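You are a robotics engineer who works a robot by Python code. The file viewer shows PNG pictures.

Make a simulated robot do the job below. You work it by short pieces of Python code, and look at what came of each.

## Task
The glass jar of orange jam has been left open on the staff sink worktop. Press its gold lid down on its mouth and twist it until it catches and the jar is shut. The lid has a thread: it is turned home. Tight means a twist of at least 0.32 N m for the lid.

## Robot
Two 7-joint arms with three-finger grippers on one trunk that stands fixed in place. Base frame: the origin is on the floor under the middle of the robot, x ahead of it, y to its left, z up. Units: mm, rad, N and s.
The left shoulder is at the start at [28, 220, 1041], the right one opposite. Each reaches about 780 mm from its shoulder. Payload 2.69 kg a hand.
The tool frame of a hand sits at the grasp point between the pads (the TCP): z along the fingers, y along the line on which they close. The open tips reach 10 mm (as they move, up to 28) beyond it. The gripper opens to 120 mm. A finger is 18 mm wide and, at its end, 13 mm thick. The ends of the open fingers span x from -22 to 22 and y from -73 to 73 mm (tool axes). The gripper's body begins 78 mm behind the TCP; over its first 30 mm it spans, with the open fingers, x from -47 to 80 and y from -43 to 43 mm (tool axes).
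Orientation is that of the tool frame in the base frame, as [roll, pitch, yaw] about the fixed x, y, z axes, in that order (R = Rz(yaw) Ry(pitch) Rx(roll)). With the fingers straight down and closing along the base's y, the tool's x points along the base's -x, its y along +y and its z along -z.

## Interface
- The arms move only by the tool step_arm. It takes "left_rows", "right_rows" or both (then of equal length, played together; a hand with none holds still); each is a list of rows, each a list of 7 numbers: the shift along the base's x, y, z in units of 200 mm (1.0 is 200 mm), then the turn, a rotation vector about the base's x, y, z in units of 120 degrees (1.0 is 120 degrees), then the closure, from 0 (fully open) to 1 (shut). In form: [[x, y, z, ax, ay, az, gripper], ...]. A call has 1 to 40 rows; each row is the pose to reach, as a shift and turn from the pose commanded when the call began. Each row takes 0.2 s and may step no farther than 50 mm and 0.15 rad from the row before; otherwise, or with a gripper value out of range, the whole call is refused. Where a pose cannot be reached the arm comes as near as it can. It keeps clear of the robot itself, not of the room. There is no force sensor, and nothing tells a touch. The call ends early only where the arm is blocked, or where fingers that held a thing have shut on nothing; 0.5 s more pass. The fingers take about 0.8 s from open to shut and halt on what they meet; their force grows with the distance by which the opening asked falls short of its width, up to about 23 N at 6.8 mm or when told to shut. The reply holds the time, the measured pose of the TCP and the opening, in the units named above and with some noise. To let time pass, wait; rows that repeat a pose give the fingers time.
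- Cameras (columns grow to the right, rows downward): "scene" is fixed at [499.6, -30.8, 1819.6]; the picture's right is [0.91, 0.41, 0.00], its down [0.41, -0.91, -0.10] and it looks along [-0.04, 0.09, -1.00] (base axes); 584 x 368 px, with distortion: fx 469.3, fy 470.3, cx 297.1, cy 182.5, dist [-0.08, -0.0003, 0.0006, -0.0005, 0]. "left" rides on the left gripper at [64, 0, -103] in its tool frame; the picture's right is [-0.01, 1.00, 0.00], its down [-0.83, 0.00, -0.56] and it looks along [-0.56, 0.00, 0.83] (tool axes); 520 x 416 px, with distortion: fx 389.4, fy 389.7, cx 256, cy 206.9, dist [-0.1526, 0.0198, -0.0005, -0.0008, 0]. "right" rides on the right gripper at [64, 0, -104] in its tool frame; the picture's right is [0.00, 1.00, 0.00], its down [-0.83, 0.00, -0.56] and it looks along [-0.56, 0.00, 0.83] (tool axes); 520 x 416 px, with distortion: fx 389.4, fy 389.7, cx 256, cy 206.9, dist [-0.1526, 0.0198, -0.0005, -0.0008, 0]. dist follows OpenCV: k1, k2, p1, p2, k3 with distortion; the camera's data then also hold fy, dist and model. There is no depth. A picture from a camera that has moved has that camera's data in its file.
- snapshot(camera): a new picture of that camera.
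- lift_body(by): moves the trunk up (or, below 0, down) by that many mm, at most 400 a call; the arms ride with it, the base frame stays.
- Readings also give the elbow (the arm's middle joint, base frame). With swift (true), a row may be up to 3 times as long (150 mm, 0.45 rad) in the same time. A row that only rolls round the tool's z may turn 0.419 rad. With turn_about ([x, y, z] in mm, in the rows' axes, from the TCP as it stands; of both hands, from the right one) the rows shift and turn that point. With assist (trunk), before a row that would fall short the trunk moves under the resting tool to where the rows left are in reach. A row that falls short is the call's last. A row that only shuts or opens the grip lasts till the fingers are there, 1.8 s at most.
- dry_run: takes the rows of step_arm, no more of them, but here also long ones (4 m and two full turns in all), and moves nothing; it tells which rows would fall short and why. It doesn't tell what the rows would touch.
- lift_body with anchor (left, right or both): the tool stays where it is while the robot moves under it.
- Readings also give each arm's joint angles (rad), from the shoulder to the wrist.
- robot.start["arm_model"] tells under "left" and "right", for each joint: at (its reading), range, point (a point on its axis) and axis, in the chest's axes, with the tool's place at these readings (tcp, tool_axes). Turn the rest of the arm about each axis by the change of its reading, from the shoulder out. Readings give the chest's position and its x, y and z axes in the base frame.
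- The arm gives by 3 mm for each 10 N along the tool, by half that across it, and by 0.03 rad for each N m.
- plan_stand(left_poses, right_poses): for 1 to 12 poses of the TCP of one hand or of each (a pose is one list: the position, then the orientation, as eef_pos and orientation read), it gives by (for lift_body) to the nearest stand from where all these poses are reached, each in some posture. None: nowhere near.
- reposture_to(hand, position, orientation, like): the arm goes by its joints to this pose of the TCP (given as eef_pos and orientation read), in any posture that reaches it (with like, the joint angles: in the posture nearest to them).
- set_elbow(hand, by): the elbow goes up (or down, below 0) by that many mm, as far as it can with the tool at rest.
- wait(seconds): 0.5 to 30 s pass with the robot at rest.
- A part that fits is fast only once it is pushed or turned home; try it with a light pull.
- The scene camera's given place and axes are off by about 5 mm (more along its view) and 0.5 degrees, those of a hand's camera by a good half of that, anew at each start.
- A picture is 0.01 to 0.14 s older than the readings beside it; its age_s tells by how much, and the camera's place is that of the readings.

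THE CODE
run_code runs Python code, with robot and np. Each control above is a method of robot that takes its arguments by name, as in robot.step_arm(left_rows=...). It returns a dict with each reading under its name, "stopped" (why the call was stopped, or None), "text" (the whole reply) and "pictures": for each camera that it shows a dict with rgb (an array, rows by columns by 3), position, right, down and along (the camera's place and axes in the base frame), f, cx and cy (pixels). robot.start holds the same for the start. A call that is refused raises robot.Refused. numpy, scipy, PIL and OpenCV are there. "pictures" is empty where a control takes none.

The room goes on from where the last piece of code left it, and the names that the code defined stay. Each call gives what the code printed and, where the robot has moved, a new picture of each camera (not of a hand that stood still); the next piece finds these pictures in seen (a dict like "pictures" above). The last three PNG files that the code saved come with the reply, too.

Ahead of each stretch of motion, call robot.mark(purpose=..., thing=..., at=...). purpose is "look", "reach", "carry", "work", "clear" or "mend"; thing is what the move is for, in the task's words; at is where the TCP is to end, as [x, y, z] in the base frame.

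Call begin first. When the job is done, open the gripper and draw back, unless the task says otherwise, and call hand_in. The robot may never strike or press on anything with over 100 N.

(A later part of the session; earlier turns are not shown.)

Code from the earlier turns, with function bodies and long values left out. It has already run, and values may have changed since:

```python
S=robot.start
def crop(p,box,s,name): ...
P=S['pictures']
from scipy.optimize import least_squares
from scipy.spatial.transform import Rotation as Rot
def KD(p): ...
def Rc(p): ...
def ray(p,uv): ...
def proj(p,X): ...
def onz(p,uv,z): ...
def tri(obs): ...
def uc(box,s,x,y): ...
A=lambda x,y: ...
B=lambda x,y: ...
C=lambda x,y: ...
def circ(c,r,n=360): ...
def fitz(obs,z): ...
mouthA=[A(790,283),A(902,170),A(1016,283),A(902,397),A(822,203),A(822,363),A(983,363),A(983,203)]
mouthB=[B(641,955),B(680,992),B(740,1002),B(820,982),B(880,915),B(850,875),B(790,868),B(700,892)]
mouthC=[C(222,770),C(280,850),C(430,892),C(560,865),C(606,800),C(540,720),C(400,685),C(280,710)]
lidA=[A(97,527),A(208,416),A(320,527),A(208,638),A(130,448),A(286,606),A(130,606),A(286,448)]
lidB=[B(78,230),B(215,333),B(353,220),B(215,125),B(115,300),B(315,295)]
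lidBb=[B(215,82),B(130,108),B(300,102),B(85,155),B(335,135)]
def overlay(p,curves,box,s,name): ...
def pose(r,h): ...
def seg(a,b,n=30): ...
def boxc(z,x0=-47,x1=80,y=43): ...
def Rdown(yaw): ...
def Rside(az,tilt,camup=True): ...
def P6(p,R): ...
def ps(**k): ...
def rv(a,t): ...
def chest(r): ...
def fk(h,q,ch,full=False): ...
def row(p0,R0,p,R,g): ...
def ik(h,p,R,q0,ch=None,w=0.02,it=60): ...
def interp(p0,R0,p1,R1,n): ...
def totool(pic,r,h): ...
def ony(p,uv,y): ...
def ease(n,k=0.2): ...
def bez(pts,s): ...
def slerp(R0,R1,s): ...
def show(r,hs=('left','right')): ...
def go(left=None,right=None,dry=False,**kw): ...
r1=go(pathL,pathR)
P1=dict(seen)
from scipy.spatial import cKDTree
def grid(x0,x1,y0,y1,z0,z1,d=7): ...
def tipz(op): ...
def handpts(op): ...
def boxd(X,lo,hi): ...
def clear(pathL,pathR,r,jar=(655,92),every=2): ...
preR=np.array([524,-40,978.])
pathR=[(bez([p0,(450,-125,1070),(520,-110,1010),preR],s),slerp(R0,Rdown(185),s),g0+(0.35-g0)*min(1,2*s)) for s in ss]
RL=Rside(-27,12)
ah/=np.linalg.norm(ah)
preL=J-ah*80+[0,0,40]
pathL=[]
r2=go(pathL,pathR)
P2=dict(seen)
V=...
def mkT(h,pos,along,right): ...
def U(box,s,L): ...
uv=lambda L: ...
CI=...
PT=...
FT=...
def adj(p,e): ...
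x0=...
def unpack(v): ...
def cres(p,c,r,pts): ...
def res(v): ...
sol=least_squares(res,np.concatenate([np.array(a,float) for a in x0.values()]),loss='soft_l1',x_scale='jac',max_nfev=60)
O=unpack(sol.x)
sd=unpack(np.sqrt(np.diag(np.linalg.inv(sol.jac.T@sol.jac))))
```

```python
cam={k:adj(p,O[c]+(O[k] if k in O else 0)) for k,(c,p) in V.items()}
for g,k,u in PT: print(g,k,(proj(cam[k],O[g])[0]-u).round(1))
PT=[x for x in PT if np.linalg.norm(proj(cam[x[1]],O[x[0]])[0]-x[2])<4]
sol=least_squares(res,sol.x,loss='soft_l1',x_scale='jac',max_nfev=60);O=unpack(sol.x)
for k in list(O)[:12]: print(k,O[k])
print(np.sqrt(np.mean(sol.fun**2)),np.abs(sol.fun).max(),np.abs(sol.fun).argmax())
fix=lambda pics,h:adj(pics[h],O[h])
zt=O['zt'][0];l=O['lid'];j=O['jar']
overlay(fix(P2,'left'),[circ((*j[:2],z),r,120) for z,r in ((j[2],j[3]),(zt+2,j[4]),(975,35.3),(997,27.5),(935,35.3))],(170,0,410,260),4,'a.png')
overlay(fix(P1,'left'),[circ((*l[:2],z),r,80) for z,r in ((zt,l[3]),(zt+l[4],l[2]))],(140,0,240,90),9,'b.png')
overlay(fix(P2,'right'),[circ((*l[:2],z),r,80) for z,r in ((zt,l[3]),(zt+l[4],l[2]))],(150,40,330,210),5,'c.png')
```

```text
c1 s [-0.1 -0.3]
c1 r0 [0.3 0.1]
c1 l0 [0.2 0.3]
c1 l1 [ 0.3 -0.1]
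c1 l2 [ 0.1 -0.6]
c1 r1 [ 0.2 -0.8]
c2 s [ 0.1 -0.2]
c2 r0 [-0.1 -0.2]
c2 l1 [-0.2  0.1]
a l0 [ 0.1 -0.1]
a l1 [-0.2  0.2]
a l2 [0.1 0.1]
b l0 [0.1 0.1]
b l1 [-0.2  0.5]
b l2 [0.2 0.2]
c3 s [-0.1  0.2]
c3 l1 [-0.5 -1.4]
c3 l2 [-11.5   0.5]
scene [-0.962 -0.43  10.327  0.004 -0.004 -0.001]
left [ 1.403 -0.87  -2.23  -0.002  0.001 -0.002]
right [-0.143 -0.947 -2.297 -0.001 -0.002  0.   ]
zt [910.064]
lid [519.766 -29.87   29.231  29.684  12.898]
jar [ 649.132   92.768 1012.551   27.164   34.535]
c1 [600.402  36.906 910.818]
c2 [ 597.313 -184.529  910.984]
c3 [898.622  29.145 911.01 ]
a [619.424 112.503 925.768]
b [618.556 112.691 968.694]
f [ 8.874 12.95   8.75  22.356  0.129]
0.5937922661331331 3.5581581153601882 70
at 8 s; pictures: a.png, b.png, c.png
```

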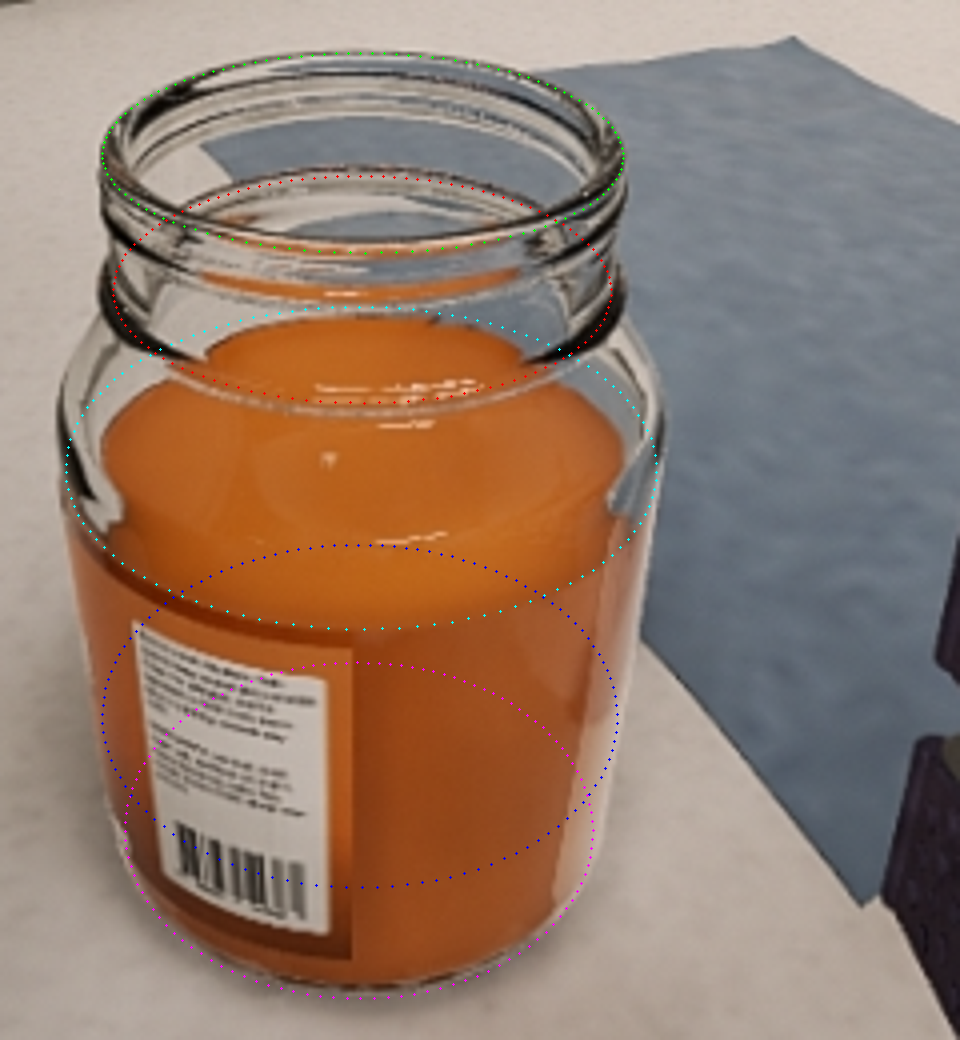

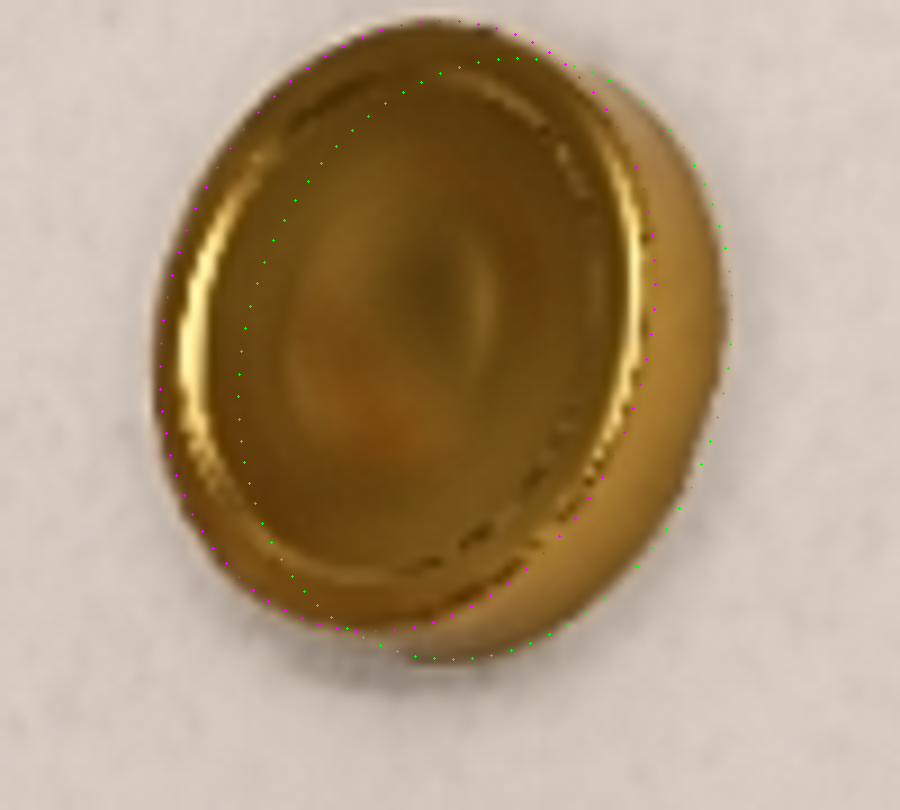

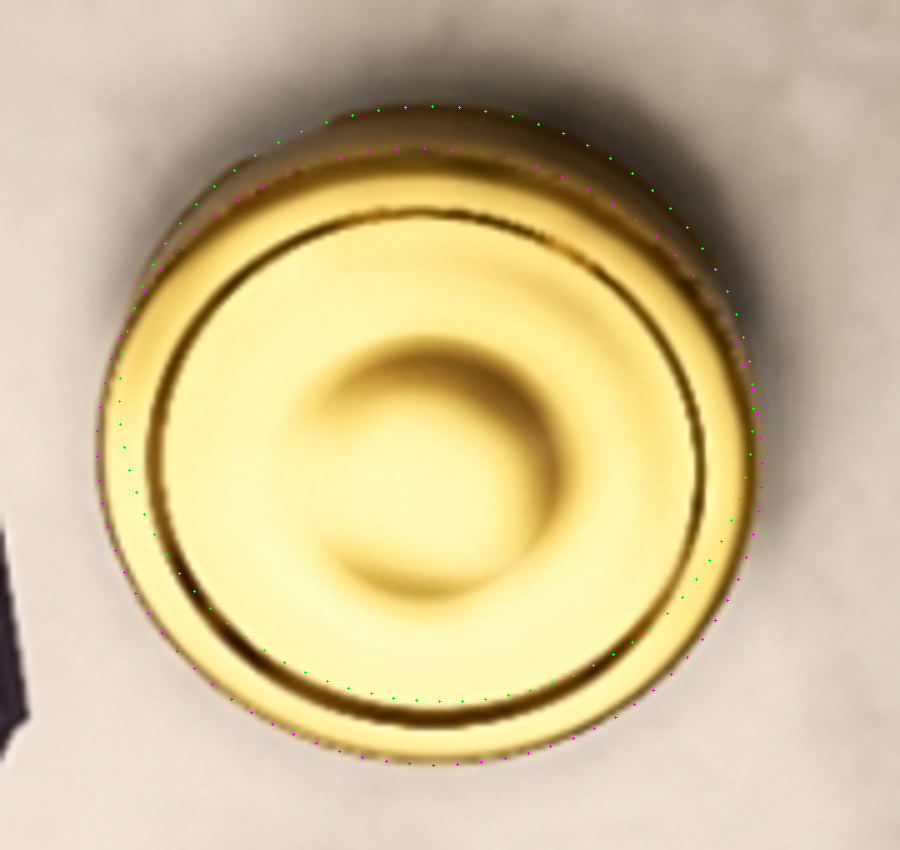

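```python
JAR0=np.array([649.2,92.7]);gL=np.array([*JAR0,954])-ah*6
gR=np.array([519.8,-29.9,938.5]);YAW=196
ss=ease(9,.3)
pathL=[(bez([preL,preL+ah*35+[0,0,-28],gL],s),RL,0.12) for s in ss]
pathR=[(bez([preR,gR+[0,0,28],gR+[0,0,20],gR],s),Rdown(185+(YAW-185)*min(1,s*1.3)),0.35) for s in ss]
clear(pathL,pathR,r2,JAR0,1);print(go(pathL,pathR,dry=True))
```

```text
1 wrist [ 395.  225. 1033.] elb [ 228.  412. 1135.] box 58 sponge 24 jar 38 hands 38 zminL 959 zminR 955 err 0 0
2 wrist [ 401.  221. 1028.] elb [ 234.  408. 1130.] box 56 sponge 21 jar 33 hands 37 zminL 954 zminR 951 err 0 0
3 wrist [ 409.  217. 1021.] elb [ 242.  402. 1125.] box 53 sponge 17 jar 27 hands 36 zminL 947 zminR 947 err 0 0
4 wrist [ 418.  212. 1015.] elb [ 249.  395. 1120.] box 51 sponge 13 jar 22 hands 36 zminL 941 zminR 942 err 0 0
5 wrist [ 426.  208. 1010.] elb [ 255.  389. 1115.] box 48 sponge 13 jar 19 hands 38 zminL 936 zminR 937 err 0 0
6 wrist [ 435.  203. 1006.] elb [ 262.  382. 1111.] box 47 sponge 18 jar 17 hands 44 zminL 932 zminR 931 err 0 0
7 wrist [ 443.  198. 1003.] elb [ 267.  375. 1107.] box 46 sponge 16 jar 17 hands 50 zminL 928 zminR 925 err 0 0
8 wrist [ 449.  195. 1001.] elb [ 271.  370. 1105.] box 45 sponge 16 jar 18 hands 54 zminL 927 zminR 919 err 0 0
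9 wrist [ 452.  193. 1000.] elb [ 273.  368. 1103.] box 45 sponge 16 jar 18 hands 54 zminL 926 zminR 917 err 0 0
[ 2.168  0.608  0.966  1.625 -0.171  0.444  2.127] [ 2.172  0.002  1.36   0.772 -1.203 -1.655 -2.668]
every row is in reach
at 8 s; pictures: scene
```

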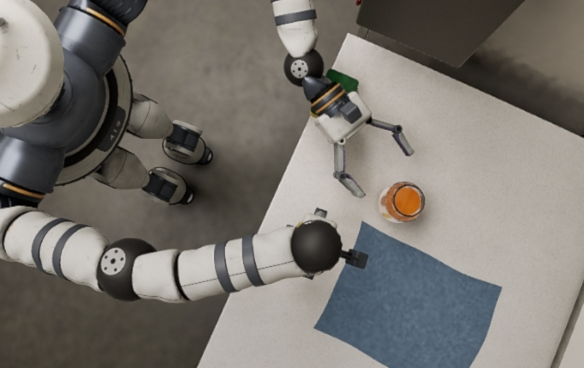

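```python
pathL=[(bez([preL,preL+ah*42+[0,0,-17],gL],s),RL,0.12) for s in ss]
robot.mark(purpose='reach',thing='gold lid (right hand) and glass jar (left hand)',at=[float(v) for v in gR])
r3=go(pathL,pathR)
P3={h:robot.snapshot(camera=h)['pictures'][h] for h in ('left','right')}
overlay(fix(P3,'right'),[circ((*l[:2],z),r,80) for z,r in ((zt,l[3]),(zt+l[4],l[2]))],(60,0,460,300),3,'a.png')
overlay(fix(P3,'left'),[circ((*j[:2],z),r,120) for z,r in ((j[2],j[3]),(zt+2,j[4]),(975,36))],(0,0,520,416),2,'b.png')
```

```text
t 10.5 stopped None chest [8.9, 0.0, 1046.8]
left [643.9  95.2 953.2] cmd [643.9  95.4 954. ] roterr [-0.     0.002 -0.001] open 104.8 q [2.162, 0.611, 0.977, 1.618, -0.161, 0.436, 2.11] elbow [271.3, 366.6, 1101.5]
right [520.6 -29.9 937.3] cmd [519.8 -29.9 938.5] roterr [-0.003 -0.001 -0.002] open 77.5 q [2.161, 0.0, 1.386, 0.768, -1.232, -1.665, -2.662] elbow [307.0, -191.0, 1121.0]
at 10 s; pictures: scene, right, left, a.png, b.png
```

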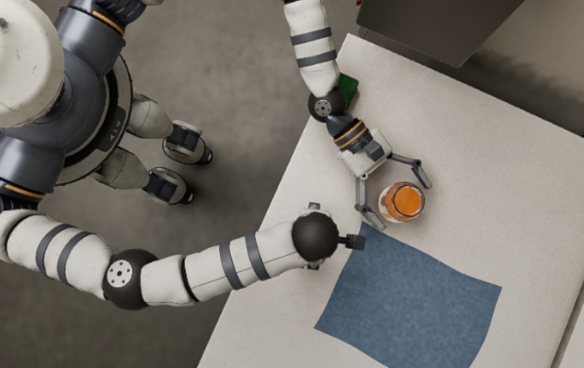

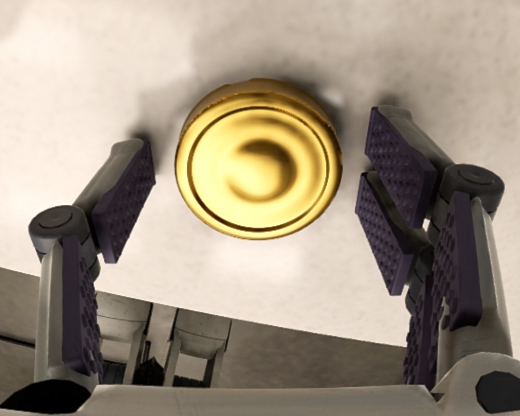

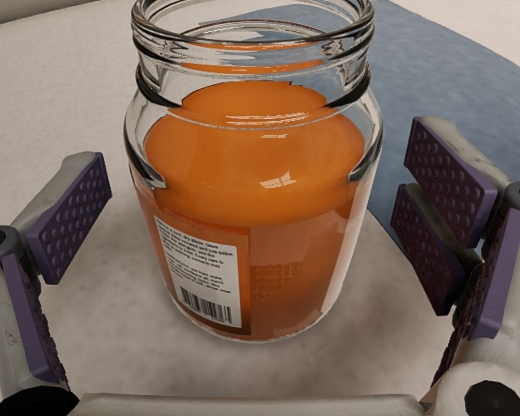

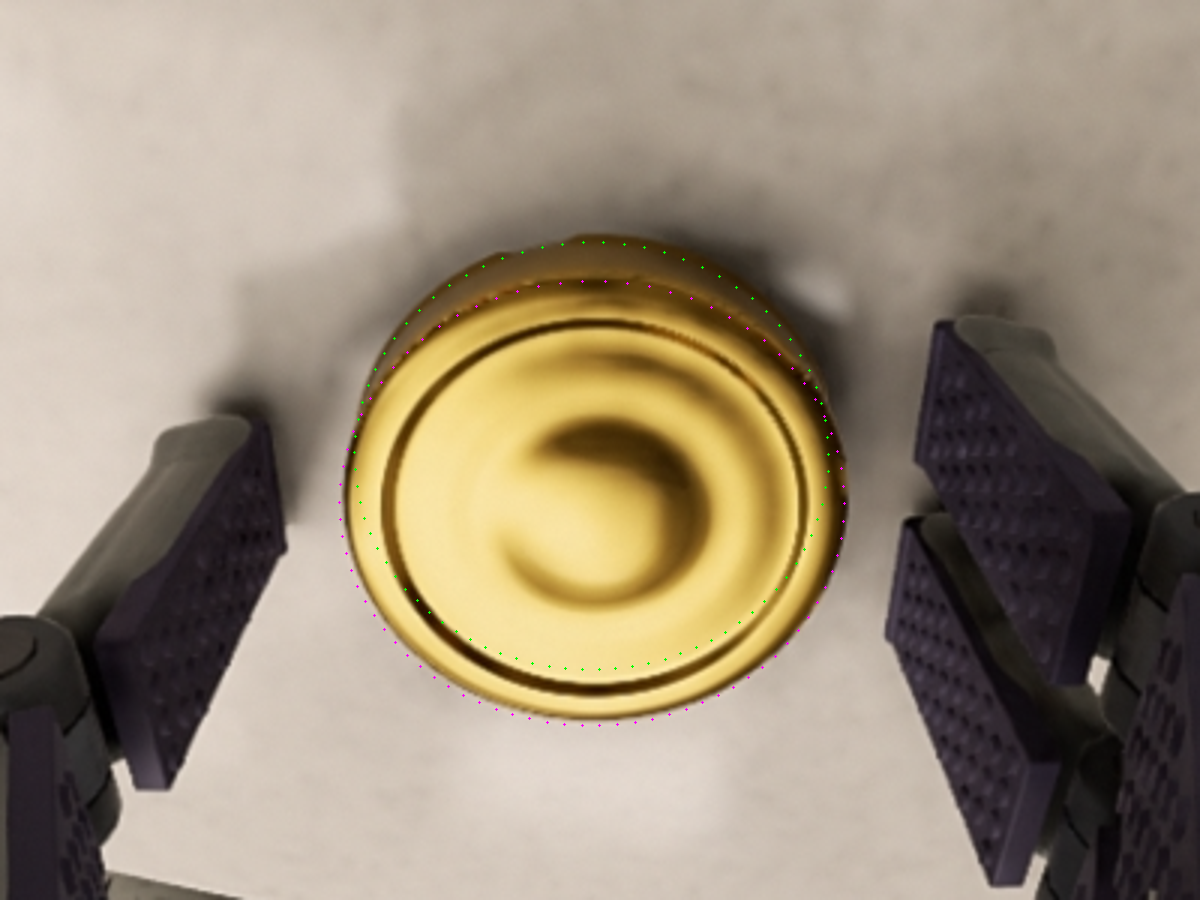

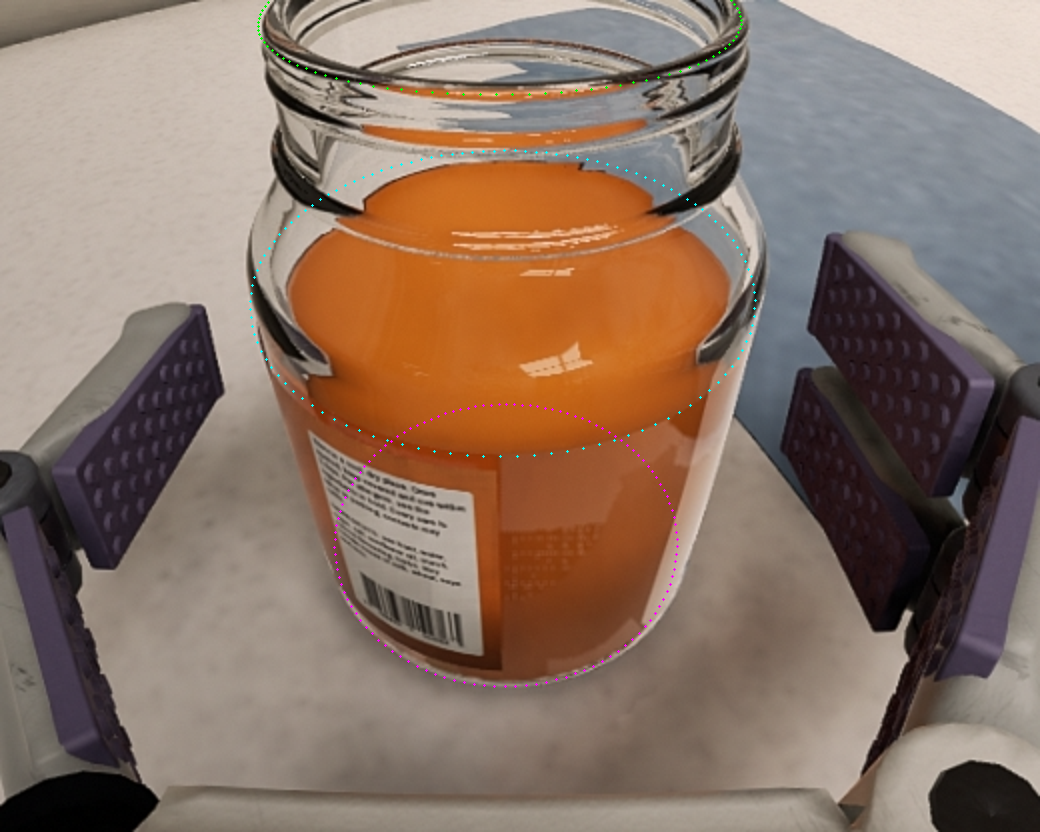

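```python
robot.mark(purpose='reach',thing='gold lid (right hand) and glass jar (left hand)',at=[float(v) for v in gR])
r4=go([(gL,RL,1.0)],[(gR,Rdown(YAW),1.0)])
```

```text
t 11.6 stopped None chest [8.9, 0.0, 1046.8]
left [643.7  95.  953.2] cmd [643.9  95.4 954. ] roterr [ 0.001  0.001 -0.002] open 69.0 q [2.161, 0.611, 0.977, 1.618, -0.162, 0.436, 2.11] elbow [271.3, 366.6, 1101.5]
right [520.5 -29.8 937.3] cmd [519.8 -29.9 938.5] roterr [-0.003 -0.001 -0.002] open 60.5 q [2.161, 0.0, 1.384, 0.77, -1.23, -1.665, -2.662] elbow [306.1, -193.9, 1123.4]
at 12 s; pictures: scene, right, left
```

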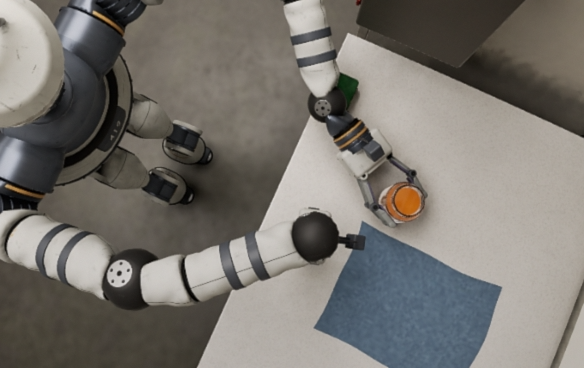

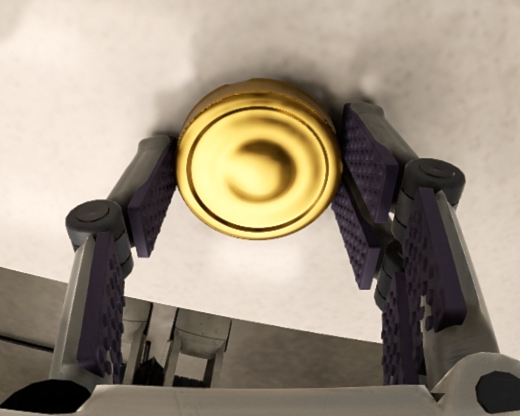

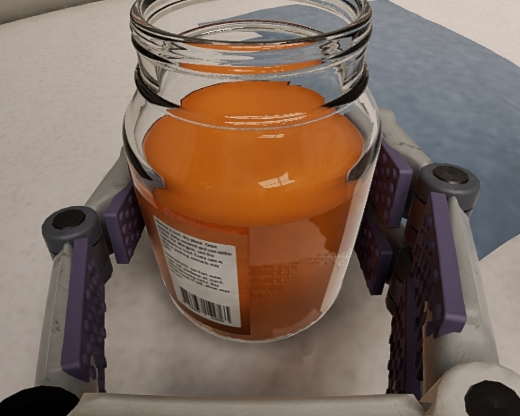

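```python
P4=dict(seen)
W=np.array([486.,-55]);AZW=-42;RW=Rside(AZW,12);aw=np.array([np.cos(np.radians(AZW)),np.sin(np.radians(AZW)),0])
wL=np.array([*W,953.5])-aw*6;hov=np.array([*W,1066.])
N=16;ss=ease(N,.35)
pathL=[(bez([gL,gL+[0,0,22],wL+[0,0,20],wL],s),Rside(-27+(AZW+27)*np.clip((s-.3)/.55,0,1),12),1.) for s in ss]
sr=list(ease(10,.35))+[1.]*6
pathR=[(bez([gR,gR+[0,0,45],hov+[0,0,-30],hov],s),Rdown(YAW),1.) for s in sr]
clear(pathL,pathR,r4,JAR0,1)
for (a,Ra,_),(b,Rb,_) in zip(pathL,pathR):
    X=b+np.vstack([handpts(60),circ((0,0,28.5),30,40)])@Rb.T;c=a+Ra[:,2]*6
    print(a.round(),np.hypot(np.maximum(0,np.linalg.norm(X[:,:2]-c[:2],axis=1)-36),np.maximum(0,X[:,2]-(a[2]+60))).min().round(),end='; ')
print(go(pathL,pathR,dry=True))
tw=[(np.array([*W,1030.]),Rdown(YAW-a),1.) for a in range(0,321,20)]
print(go(pathL+[pathL[-1]]*len(tw),pathR+tw,dry=True))
XL=wL+handpts(70)@RW.T;T=cKDTree(XL)
print([(a,round(T.query(np.array([*W,1028.])+handpts(op)@Rdown(YAW-a).T)[0].min())) for op in (60,76) for a in range(0,361,20)])
```

```text
1 wrist [ 452.  193. 1001.] elb [ 273.  368. 1103.] box 45 sponge 17 jar 0 hands 67 zminL 927 zminR 919 err 0 0
2 wrist [ 450.  192. 1003.] elb [ 272.  368. 1105.] box 46 sponge 19 jar 0 hands 74 zminL 929 zminR 930 err 0 0
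3 wrist [ 447.  189. 1006.] elb [ 272.  367. 1109.] box 49 sponge 22 jar 0 hands 75 zminL 932 zminR 946 err 0 0
4 wrist [ 439.  182. 1009.] elb [ 271.  366. 1114.] box 55 sponge 27 jar 0 hands 73 zminL 935 zminR 964 err 0 0
5 wrist [ 426.  171. 1012.] elb [ 271.  363. 1120.] box 64 sponge 34 jar 0 hands 65 zminL 938 zminR 983 err 0 0
6 wrist [ 411.  158. 1014.] elb [ 271.  360. 1126.] box 74 sponge 38 jar 0 hands 54 zminL 940 zminR 1000 err 0 0
7 wrist [ 396.  149. 1015.] elb [ 270.  359. 1129.] box 82 sponge 47 jar 0 hands 42 zminL 941 zminR 1017 err 0 0
8 wrist [ 381.  138. 1015.] elb [ 271.  356. 1131.] box 90 sponge 59 jar 22 hands 33 zminL 941 zminR 1030 err 0 0
9 wrist [ 365.  127. 1015.] elb [ 273.  352. 1133.] box 96 sponge 71 jar 47 hands 30 zminL 941 zminR 1037 err 0 0
10 wrist [ 351.  117. 1013.] elb [ 275.  346. 1134.] box 100 sponge 83 jar 71 hands 21 zminL 939 zminR 1041 err 0 0
11 wrist [ 340.  108. 1011.] elb [ 278.  341. 1133.] box 102 sponge 93 jar 92 hands 21 zminL 937 zminR 1041 err 0 0
12 wrist [ 332.  103. 1008.] elb [ 280.  338. 1131.] box 102 sponge 101 jar 109 hands 24 zminL 934 zminR 1041 err 0 0
13 wrist [ 326.   98. 1005.] elb [ 283.  334. 1130.] box 101 sponge 107 jar 119 hands 25 zminL 931 zminR 1041 err 0 0
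14 wrist [ 323.   95. 1002.] elb [ 285.  331. 1129.] box 100 sponge 109 jar 124 hands 27 zminL 928 zminR 1041 err 0 0
15 wrist [ 321.   93. 1001.] elb [ 285.  329. 1127.] box 99 sponge 109 jar 125 hands 28 zminL 926 zminR 1041 err 0 0
16 wrist [321.  93. 999.] elb [ 286.  329. 1126.] box 99 sponge 109 jar 125 hands 29 zminL 925 zminR 1041 err 0 0
[ 2.232  0.464  1.002  2.127 -0.101  0.805  2.07 ] [ 2.387  0.029  1.461  0.707 -1.145 -1.909 -2.699]
[644.  95. 955.] 67.0; [642.  94. 957.] 70.0; [639.  91. 960.] 76.0; [631.  84. 963.] 83.0; [619.  73. 966.] 89.0; [602.  58. 968.] 85.0; [583.  40. 969.] 66.0; [563.  22. 970.] 43.0; [543.   4. 969.] 17.0; [524. -13. 967.] 10.0; [507. -28. 965.] 12.0; [494. -40. 962.] 15.0; [487. -47. 959.] 18.0; [483. -50. 957.] 21.0; [482. -51. 955.] 23.0; [482. -51. 954.] 24.0; every row is in reach
right hand would fall short: row 27, 28, 29, 30, 31, 32, 33 (row 27: joint 6, 7 at its end (1 is at the shoulder); short by 2.0 mm and 2.339 rad; another posture of the arm reaches the last pose; with assist the robot looks for a place from which the rows are in reach)
[(0, 25), (20, 28), (40, 25), (60, 23), (80, 20), (100, 20), (120, 17), (140, 19), (160, 18), (180, 18), (200, 29), (220, 28), (240, 26), (260, 23), (280, 21), (300, 21), (320, 20), (340, 21), (360, 25), (0, 21), (20, 32), (40, 29), (60, 26), (80, 22), (100, 20), (120, 11), (140, 11), (160, 10), (180, 12), (200, 29), (220, 31), (240, 28), (260, 25), (280, 22), (300, 18), (320, 13), (340, 13), (360, 21)]
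at 12 s; pictures: scene
```

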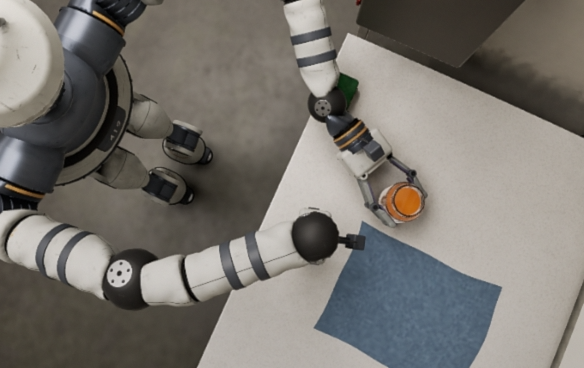

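```python
pathL=[(bez([gL,gL+[0,0,18],wL+[0,0,15],wL],s),Rside(-27+(AZW+27)*np.clip((s-.3)/.55,0,1),12),1.) for s in ss]
pathR=pathR[:10]+[(hov+[0,0,-dz],Rdown(YAW),1.) for dz in (0.5,2,4.5,7,9,10)]
robot.mark(purpose='carry',thing='glass jar under its gold lid',at=[float(v) for v in wL])
r5=go(pathL,pathR)
```

```text
t 15.2 stopped None chest [7.1, -0.6, 1047.4]
left [482.4 -51.9 952.2] cmd [481.5 -51.  953.5] roterr [0.001 0.001 0.002] open 69.0 q [2.232, 0.457, 0.995, 2.121, -0.103, 0.805, 2.08] elbow [283.0, 327.8, 1128.6]
right [ 488.1  -54.5 1054.9] cmd [ 486.  -55. 1056.] roterr [-0.003 -0.001 -0.002] open 60.5 q [2.361, 0.047, 1.466, 0.754, -1.161, -1.885, -2.674] elbow [284.1, -204.9, 1184.1]
at 15 s; pictures: scene, right, left
```

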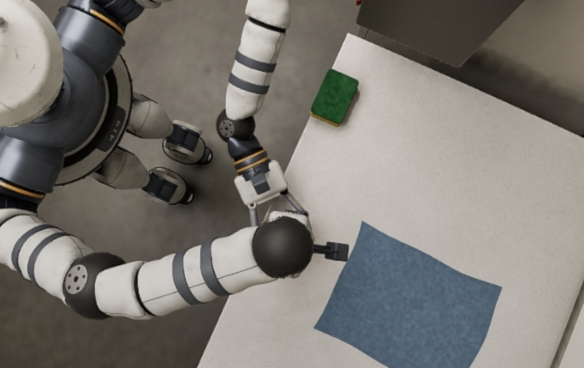

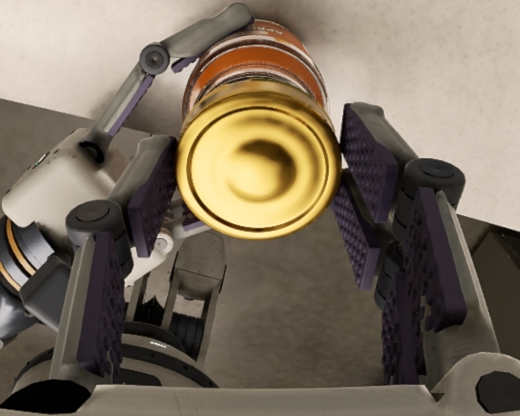

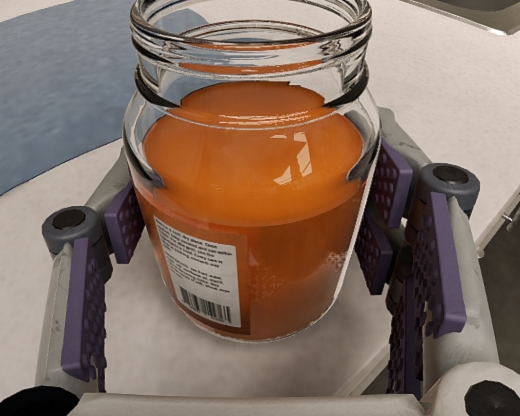

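```python
def snap(h,n=4):
    L=[robot.snapshot(camera=h)['pictures'][h] for _ in range(n)];p=dict(L[-1]);p['rgb']=np.mean([x['rgb'] for x in L],0);return p
P5={h:snap(h) for h in ('left','right')}
def carry(X,c0,c1): return c1['position']+Rc(c1).T@(Rc(c0)@(np.array(X)-c0['position']))
jm=carry([*JAR0,1012.6],P4['left'],P5['left']);jb=carry([*JAR0,910],P4['left'],P5['left'])
lb=carry([520.5,-29.9,910],P4['right'],P5['right'])
print('mouth',jm,'base',jb,'lid bottom',lb)
for r in (r4,r5):
    for h in ('left','right'): print(h,fk(h,r[h+'_joint angles'],chest(r))[0],r[h+'_eef_pos'])
overlay(fix(P5,'right'),[circ(jm,27.2,100),circ(lb,29.7,100),circ(jb+[0,0,2],34.5,100),circ(jb+[0,0,65],36,100)],(165,0,355,150),6,'a.png')
crop(P5['right'],(165,0,355,150),6,'b.png')
```

```text
mouth [ 485.4    -54.17  1012.322] base [485.528 -54.236 909.723] lid bottom [ 488.15   -54.784 1028.606]
left [644.997  95.81  953.495] [643.7, 95.0, 953.2]
right [519.912 -29.394 937.169] [520.5, -29.8, 937.3]
left [480.941 -52.13  953.407] [482.4, -51.9, 952.2]
right [ 486.318  -55.15  1054.506] [488.1, -54.5, 1054.9]
at 15 s; pictures: a.png, b.png
```

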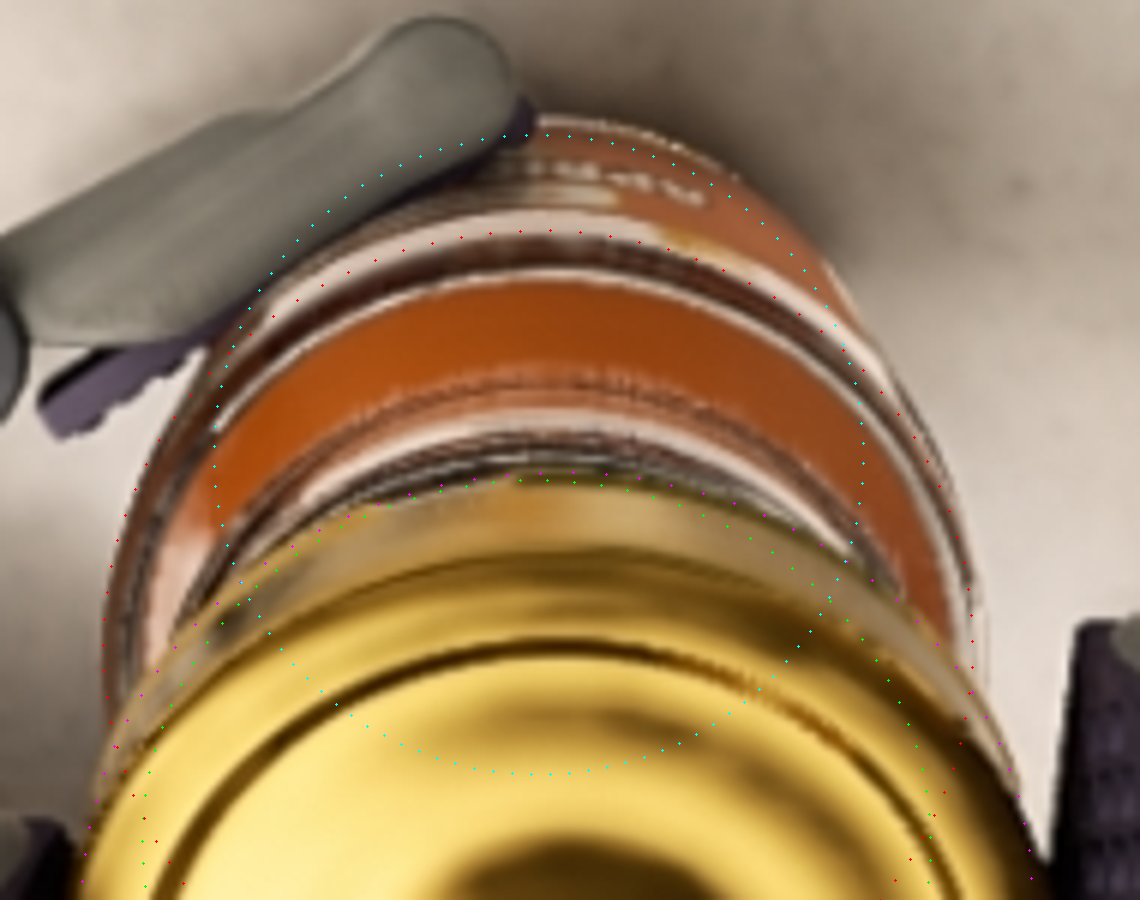

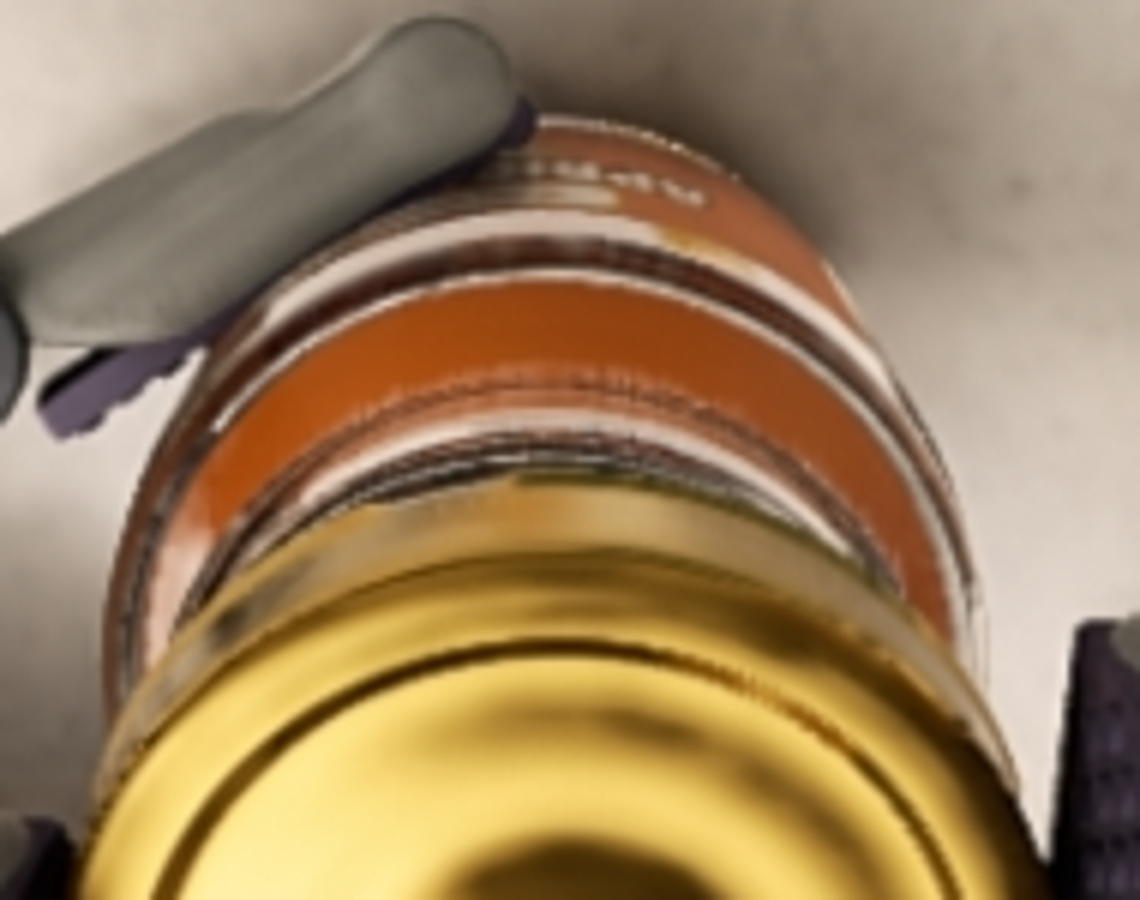

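```python
c=fix(P5,'right')
print([ (np.linalg.norm(onz(c,uc((165,0),6,*x),913.5)[:2]-jb[:2])).round(2) for x in [(560,114),(620,121),(680,143),(740,178),(790,222)]])
WR=np.array([484.3,-54.9])
robot.mark(purpose='carry',thing='gold lid onto the mouth of the jar',at=[*map(float,WR),1043.])
r6=go(None,[(np.array([*(W+(WR-W)*a),z]),Rdown(YAW),1.) for a,z in ((.6,1052),(1,1046.5),(1,1043))])
P6={h:snap(h) for h in ('left','right')}
crop(P6['right'],(165,0,355,150),6,'a.png');crop(P6['left'],(100,0,410,150),4,'b.png')
```

```text
[np.float64(36.77), np.float64(36.96), np.float64(36.79), np.float64(36.69), np.float64(36.62)]
t 16.1 stopped None chest [7.1, -0.7, 1047.4]
left [482.3 -51.9 952.2] cmd [481.5 -51.  953.5] roterr [0.001 0.001 0.002] open 69.0 q [2.232, 0.457, 0.995, 2.121, -0.103, 0.805, 2.08] elbow [283.0, 330.5, 1131.8]
right [ 485.6  -55.  1042.7] cmd [ 484.3  -54.9 1043. ] roterr [-0.003 -0.001 -0.002] open 60.5 q [2.347, 0.087, 1.461, 0.846, -1.155, -1.848, -2.628] elbow [286.0, -215.5, 1176.8]
at 16 s; pictures: scene, right, a.png, b.png
```

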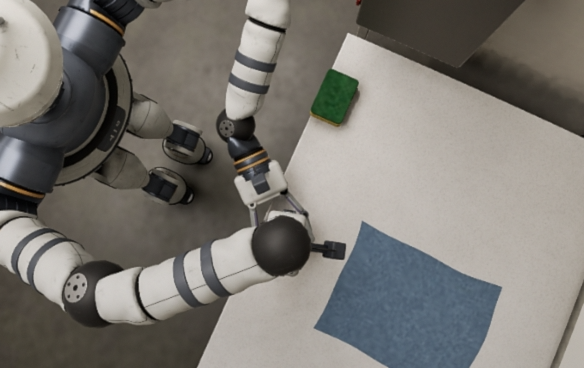

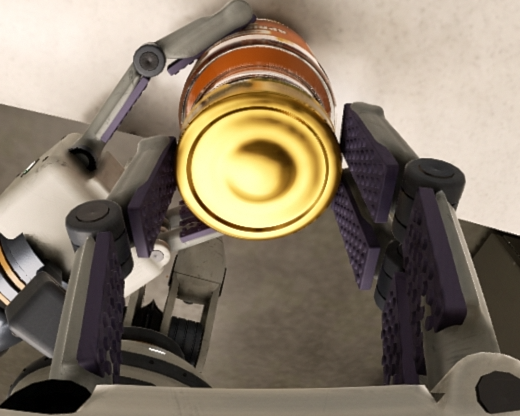

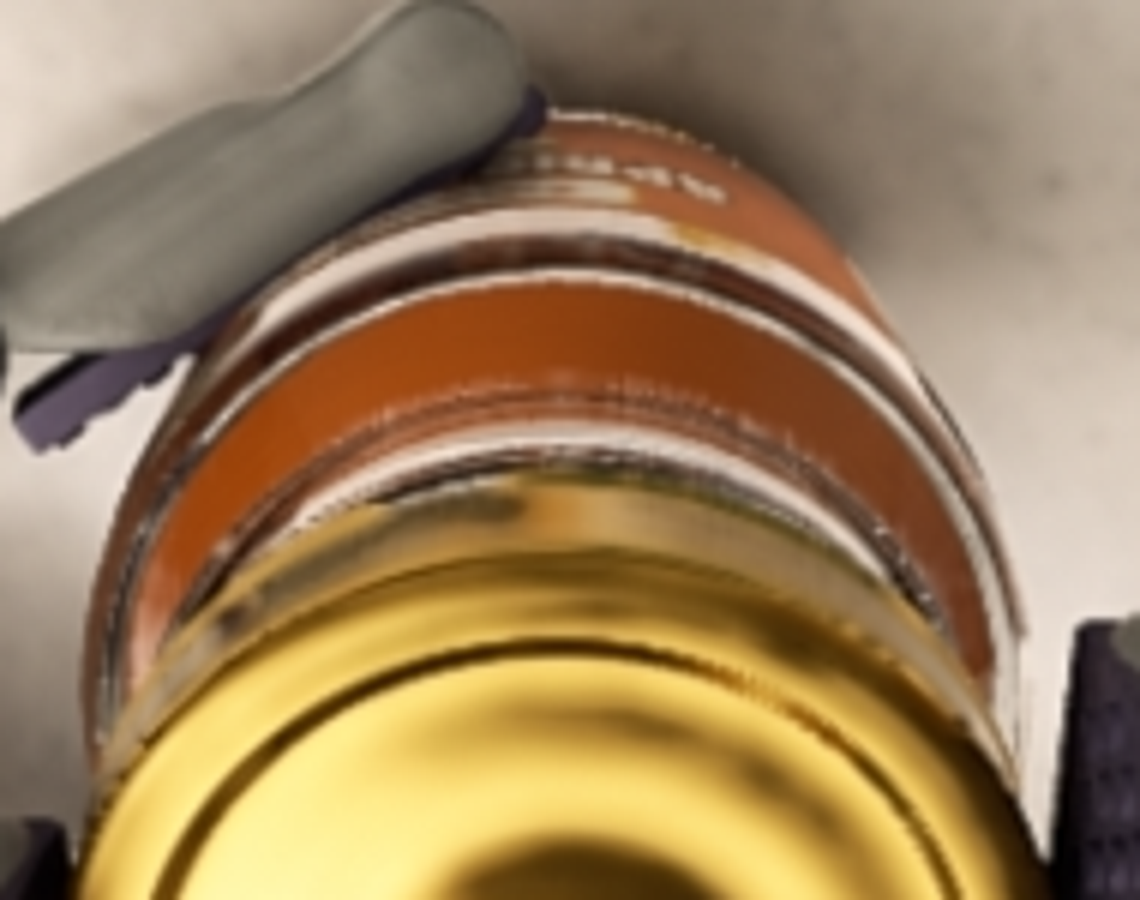

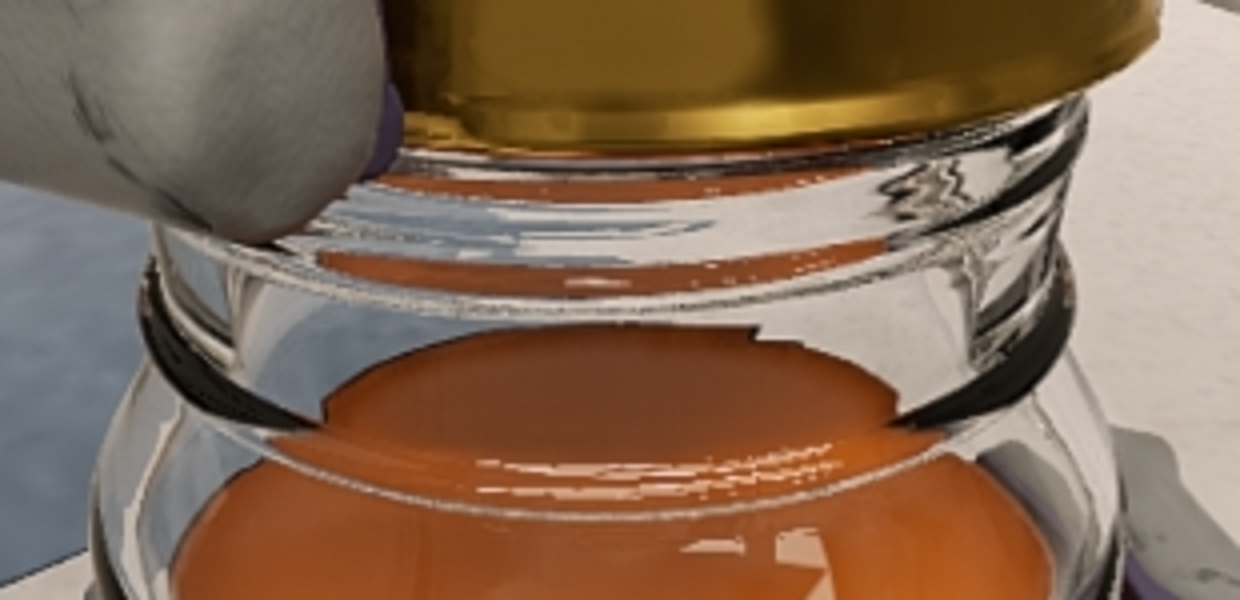

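```python
cl=fix(P6,'left');cr=fix(P6,'right')
def side(c,u,ctr):
    o,d=ray(c,u);n=np.array([d[1],-d[0]]);n/=np.linalg.norm(n);return float(n@(o[:2]-ctr[:2]))
jm=carry([*JAR0,1012.6],P4['left'],P6['left']);print(jm)
u=lambda x,y:uc((100,0),4,x,y)
print('left cam: bead',side(cl,u(139,300),jm),side(cl,u(1076,295),jm),'shoulder',side(cl,u(89,535),jm),side(cl,u(1128,520),jm),'thread',side(cl,u(1088,112),jm),'lid',side(cl,u(1161,25),jm))
LB=[u(*x) for x in [(420,146),(520,154),(620,155),(720,152),(820,144),(920,132),(1020,108),(1100,78),(1150,45)]]
for z in (1014,1015,1016,1017,1018): 
    X=np.array([onz(cl,x,z) for x in LB])[:,:2];s=least_squares(lambda v:np.linalg.norm(X-v[:2],axis=1)-v[2],[485,-55,30]);print(z,s.x[:2]-jm[:2],s.x[2])
u=lambda x,y:uc((165,0),6,x,y)
print('right cam: shoulder',side(cr,u(80,690),jm),side(cr,u(1032,690),jm))
print([ (np.linalg.norm(onz(cr,u(*x),913.5)[:2]-jm[:2])).round(2) for x in [(560,108),(620,113),(680,130),(740,160)]])
lb=carry([520.5,-29.9,910],P4['right'],P6['right']);print('lid',lb-jm)
overlay(cr,[circ(lb+[0,0,.5],30,100),circ(lb+[0,0,12.9],29.2,100)],(165,60,355,250),6,'a.png')
```

```text
[ 485.27   -54.193 1012.309]
left cam: bead -28.352736775631556 29.650464805509362 shoulder -34.650257612761166 35.655162535497894 thread 28.436918722938202 lid 31.426337639902677
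1014 [ 2.002 -3.388] 31.518903578173255
1015 [-0.758 -0.949] 30.320441874728612
1016 [-3.519  1.491] 29.1219801431805
1017 [-6.28  3.93] 27.923518451007567
1018 [-9.041  6.369] 26.72505671200076
right cam: shoulder 31.828655776099186 -33.69008142642496
[np.float64(36.6), np.float64(36.87), np.float64(37.0), np.float64(37.04)]
lid [ 0.127 -1.146  2.167]
at 16 s; pictures: a.png
```

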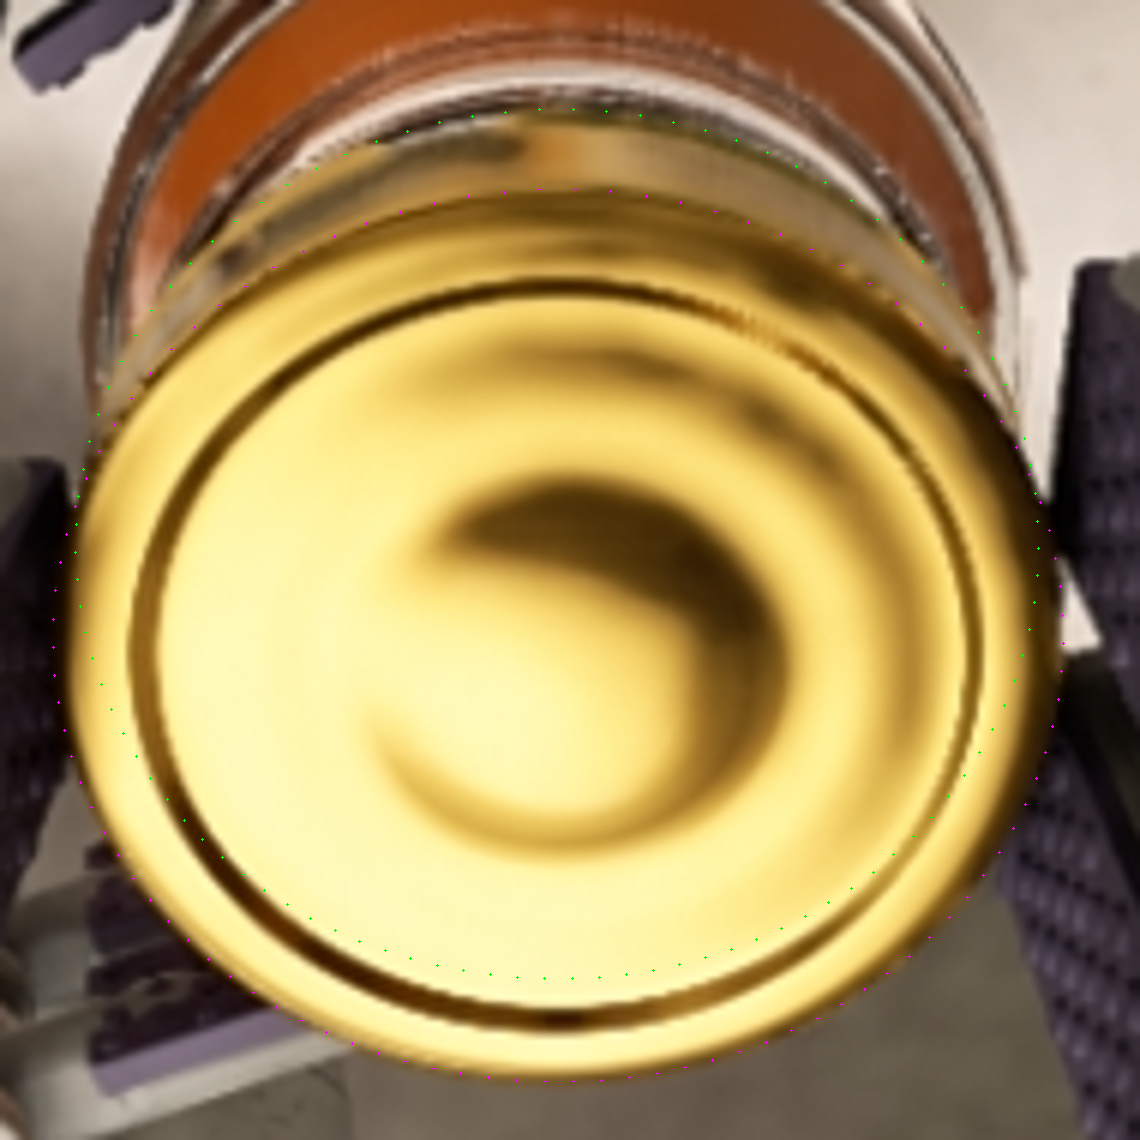

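```python
WR=np.array([484.85,-54.35])
robot.mark(purpose='work',thing='press the gold lid down on the mouth of the jar',at=[*map(float,WR),1030.])
r7=go(None,[(np.array([*WR,z]),Rdown(YAW),1.) for z in (1041.5,1038,1034.5,1032,1030)])
def look():
    PP={h:snap(h) for h in ('left','right')}
    crop(PP['right'],(110,0,410,260),4,'a.png');crop(PP['left'],(100,0,410,180),4,'b.png');return PP
P7=look()
print(fk('right',r7['right_joint angles'],chest(r7))[0],fk('right',r6['right_joint angles'],chest(r6))[0])
```

```text
t 17.4 stopped None chest [6.6, -0.6, 1047.6]
left [482.1 -51.9 952.2] cmd [481.5 -51.  953.5] roterr [ 0.001 -0.     0.002] open 69.0 q [2.231, 0.457, 0.993, 2.121, -0.106, 0.805, 2.08] elbow [284.4, 327.4, 1130.0]
right [ 484.4  -53.8 1032.3] cmd [ 484.8  -54.4 1030. ] roterr [-0.002 -0.003 -0.002] open 60.5 q [2.334, 0.099, 1.45, 0.88, -1.157, -1.82, -2.615] elbow [287.3, -218.9, 1175.5]
[ 484.895  -54.728 1031.92 ] [ 483.699  -55.507 1041.493]
at 17 s; pictures: scene, right, a.png, b.png
```

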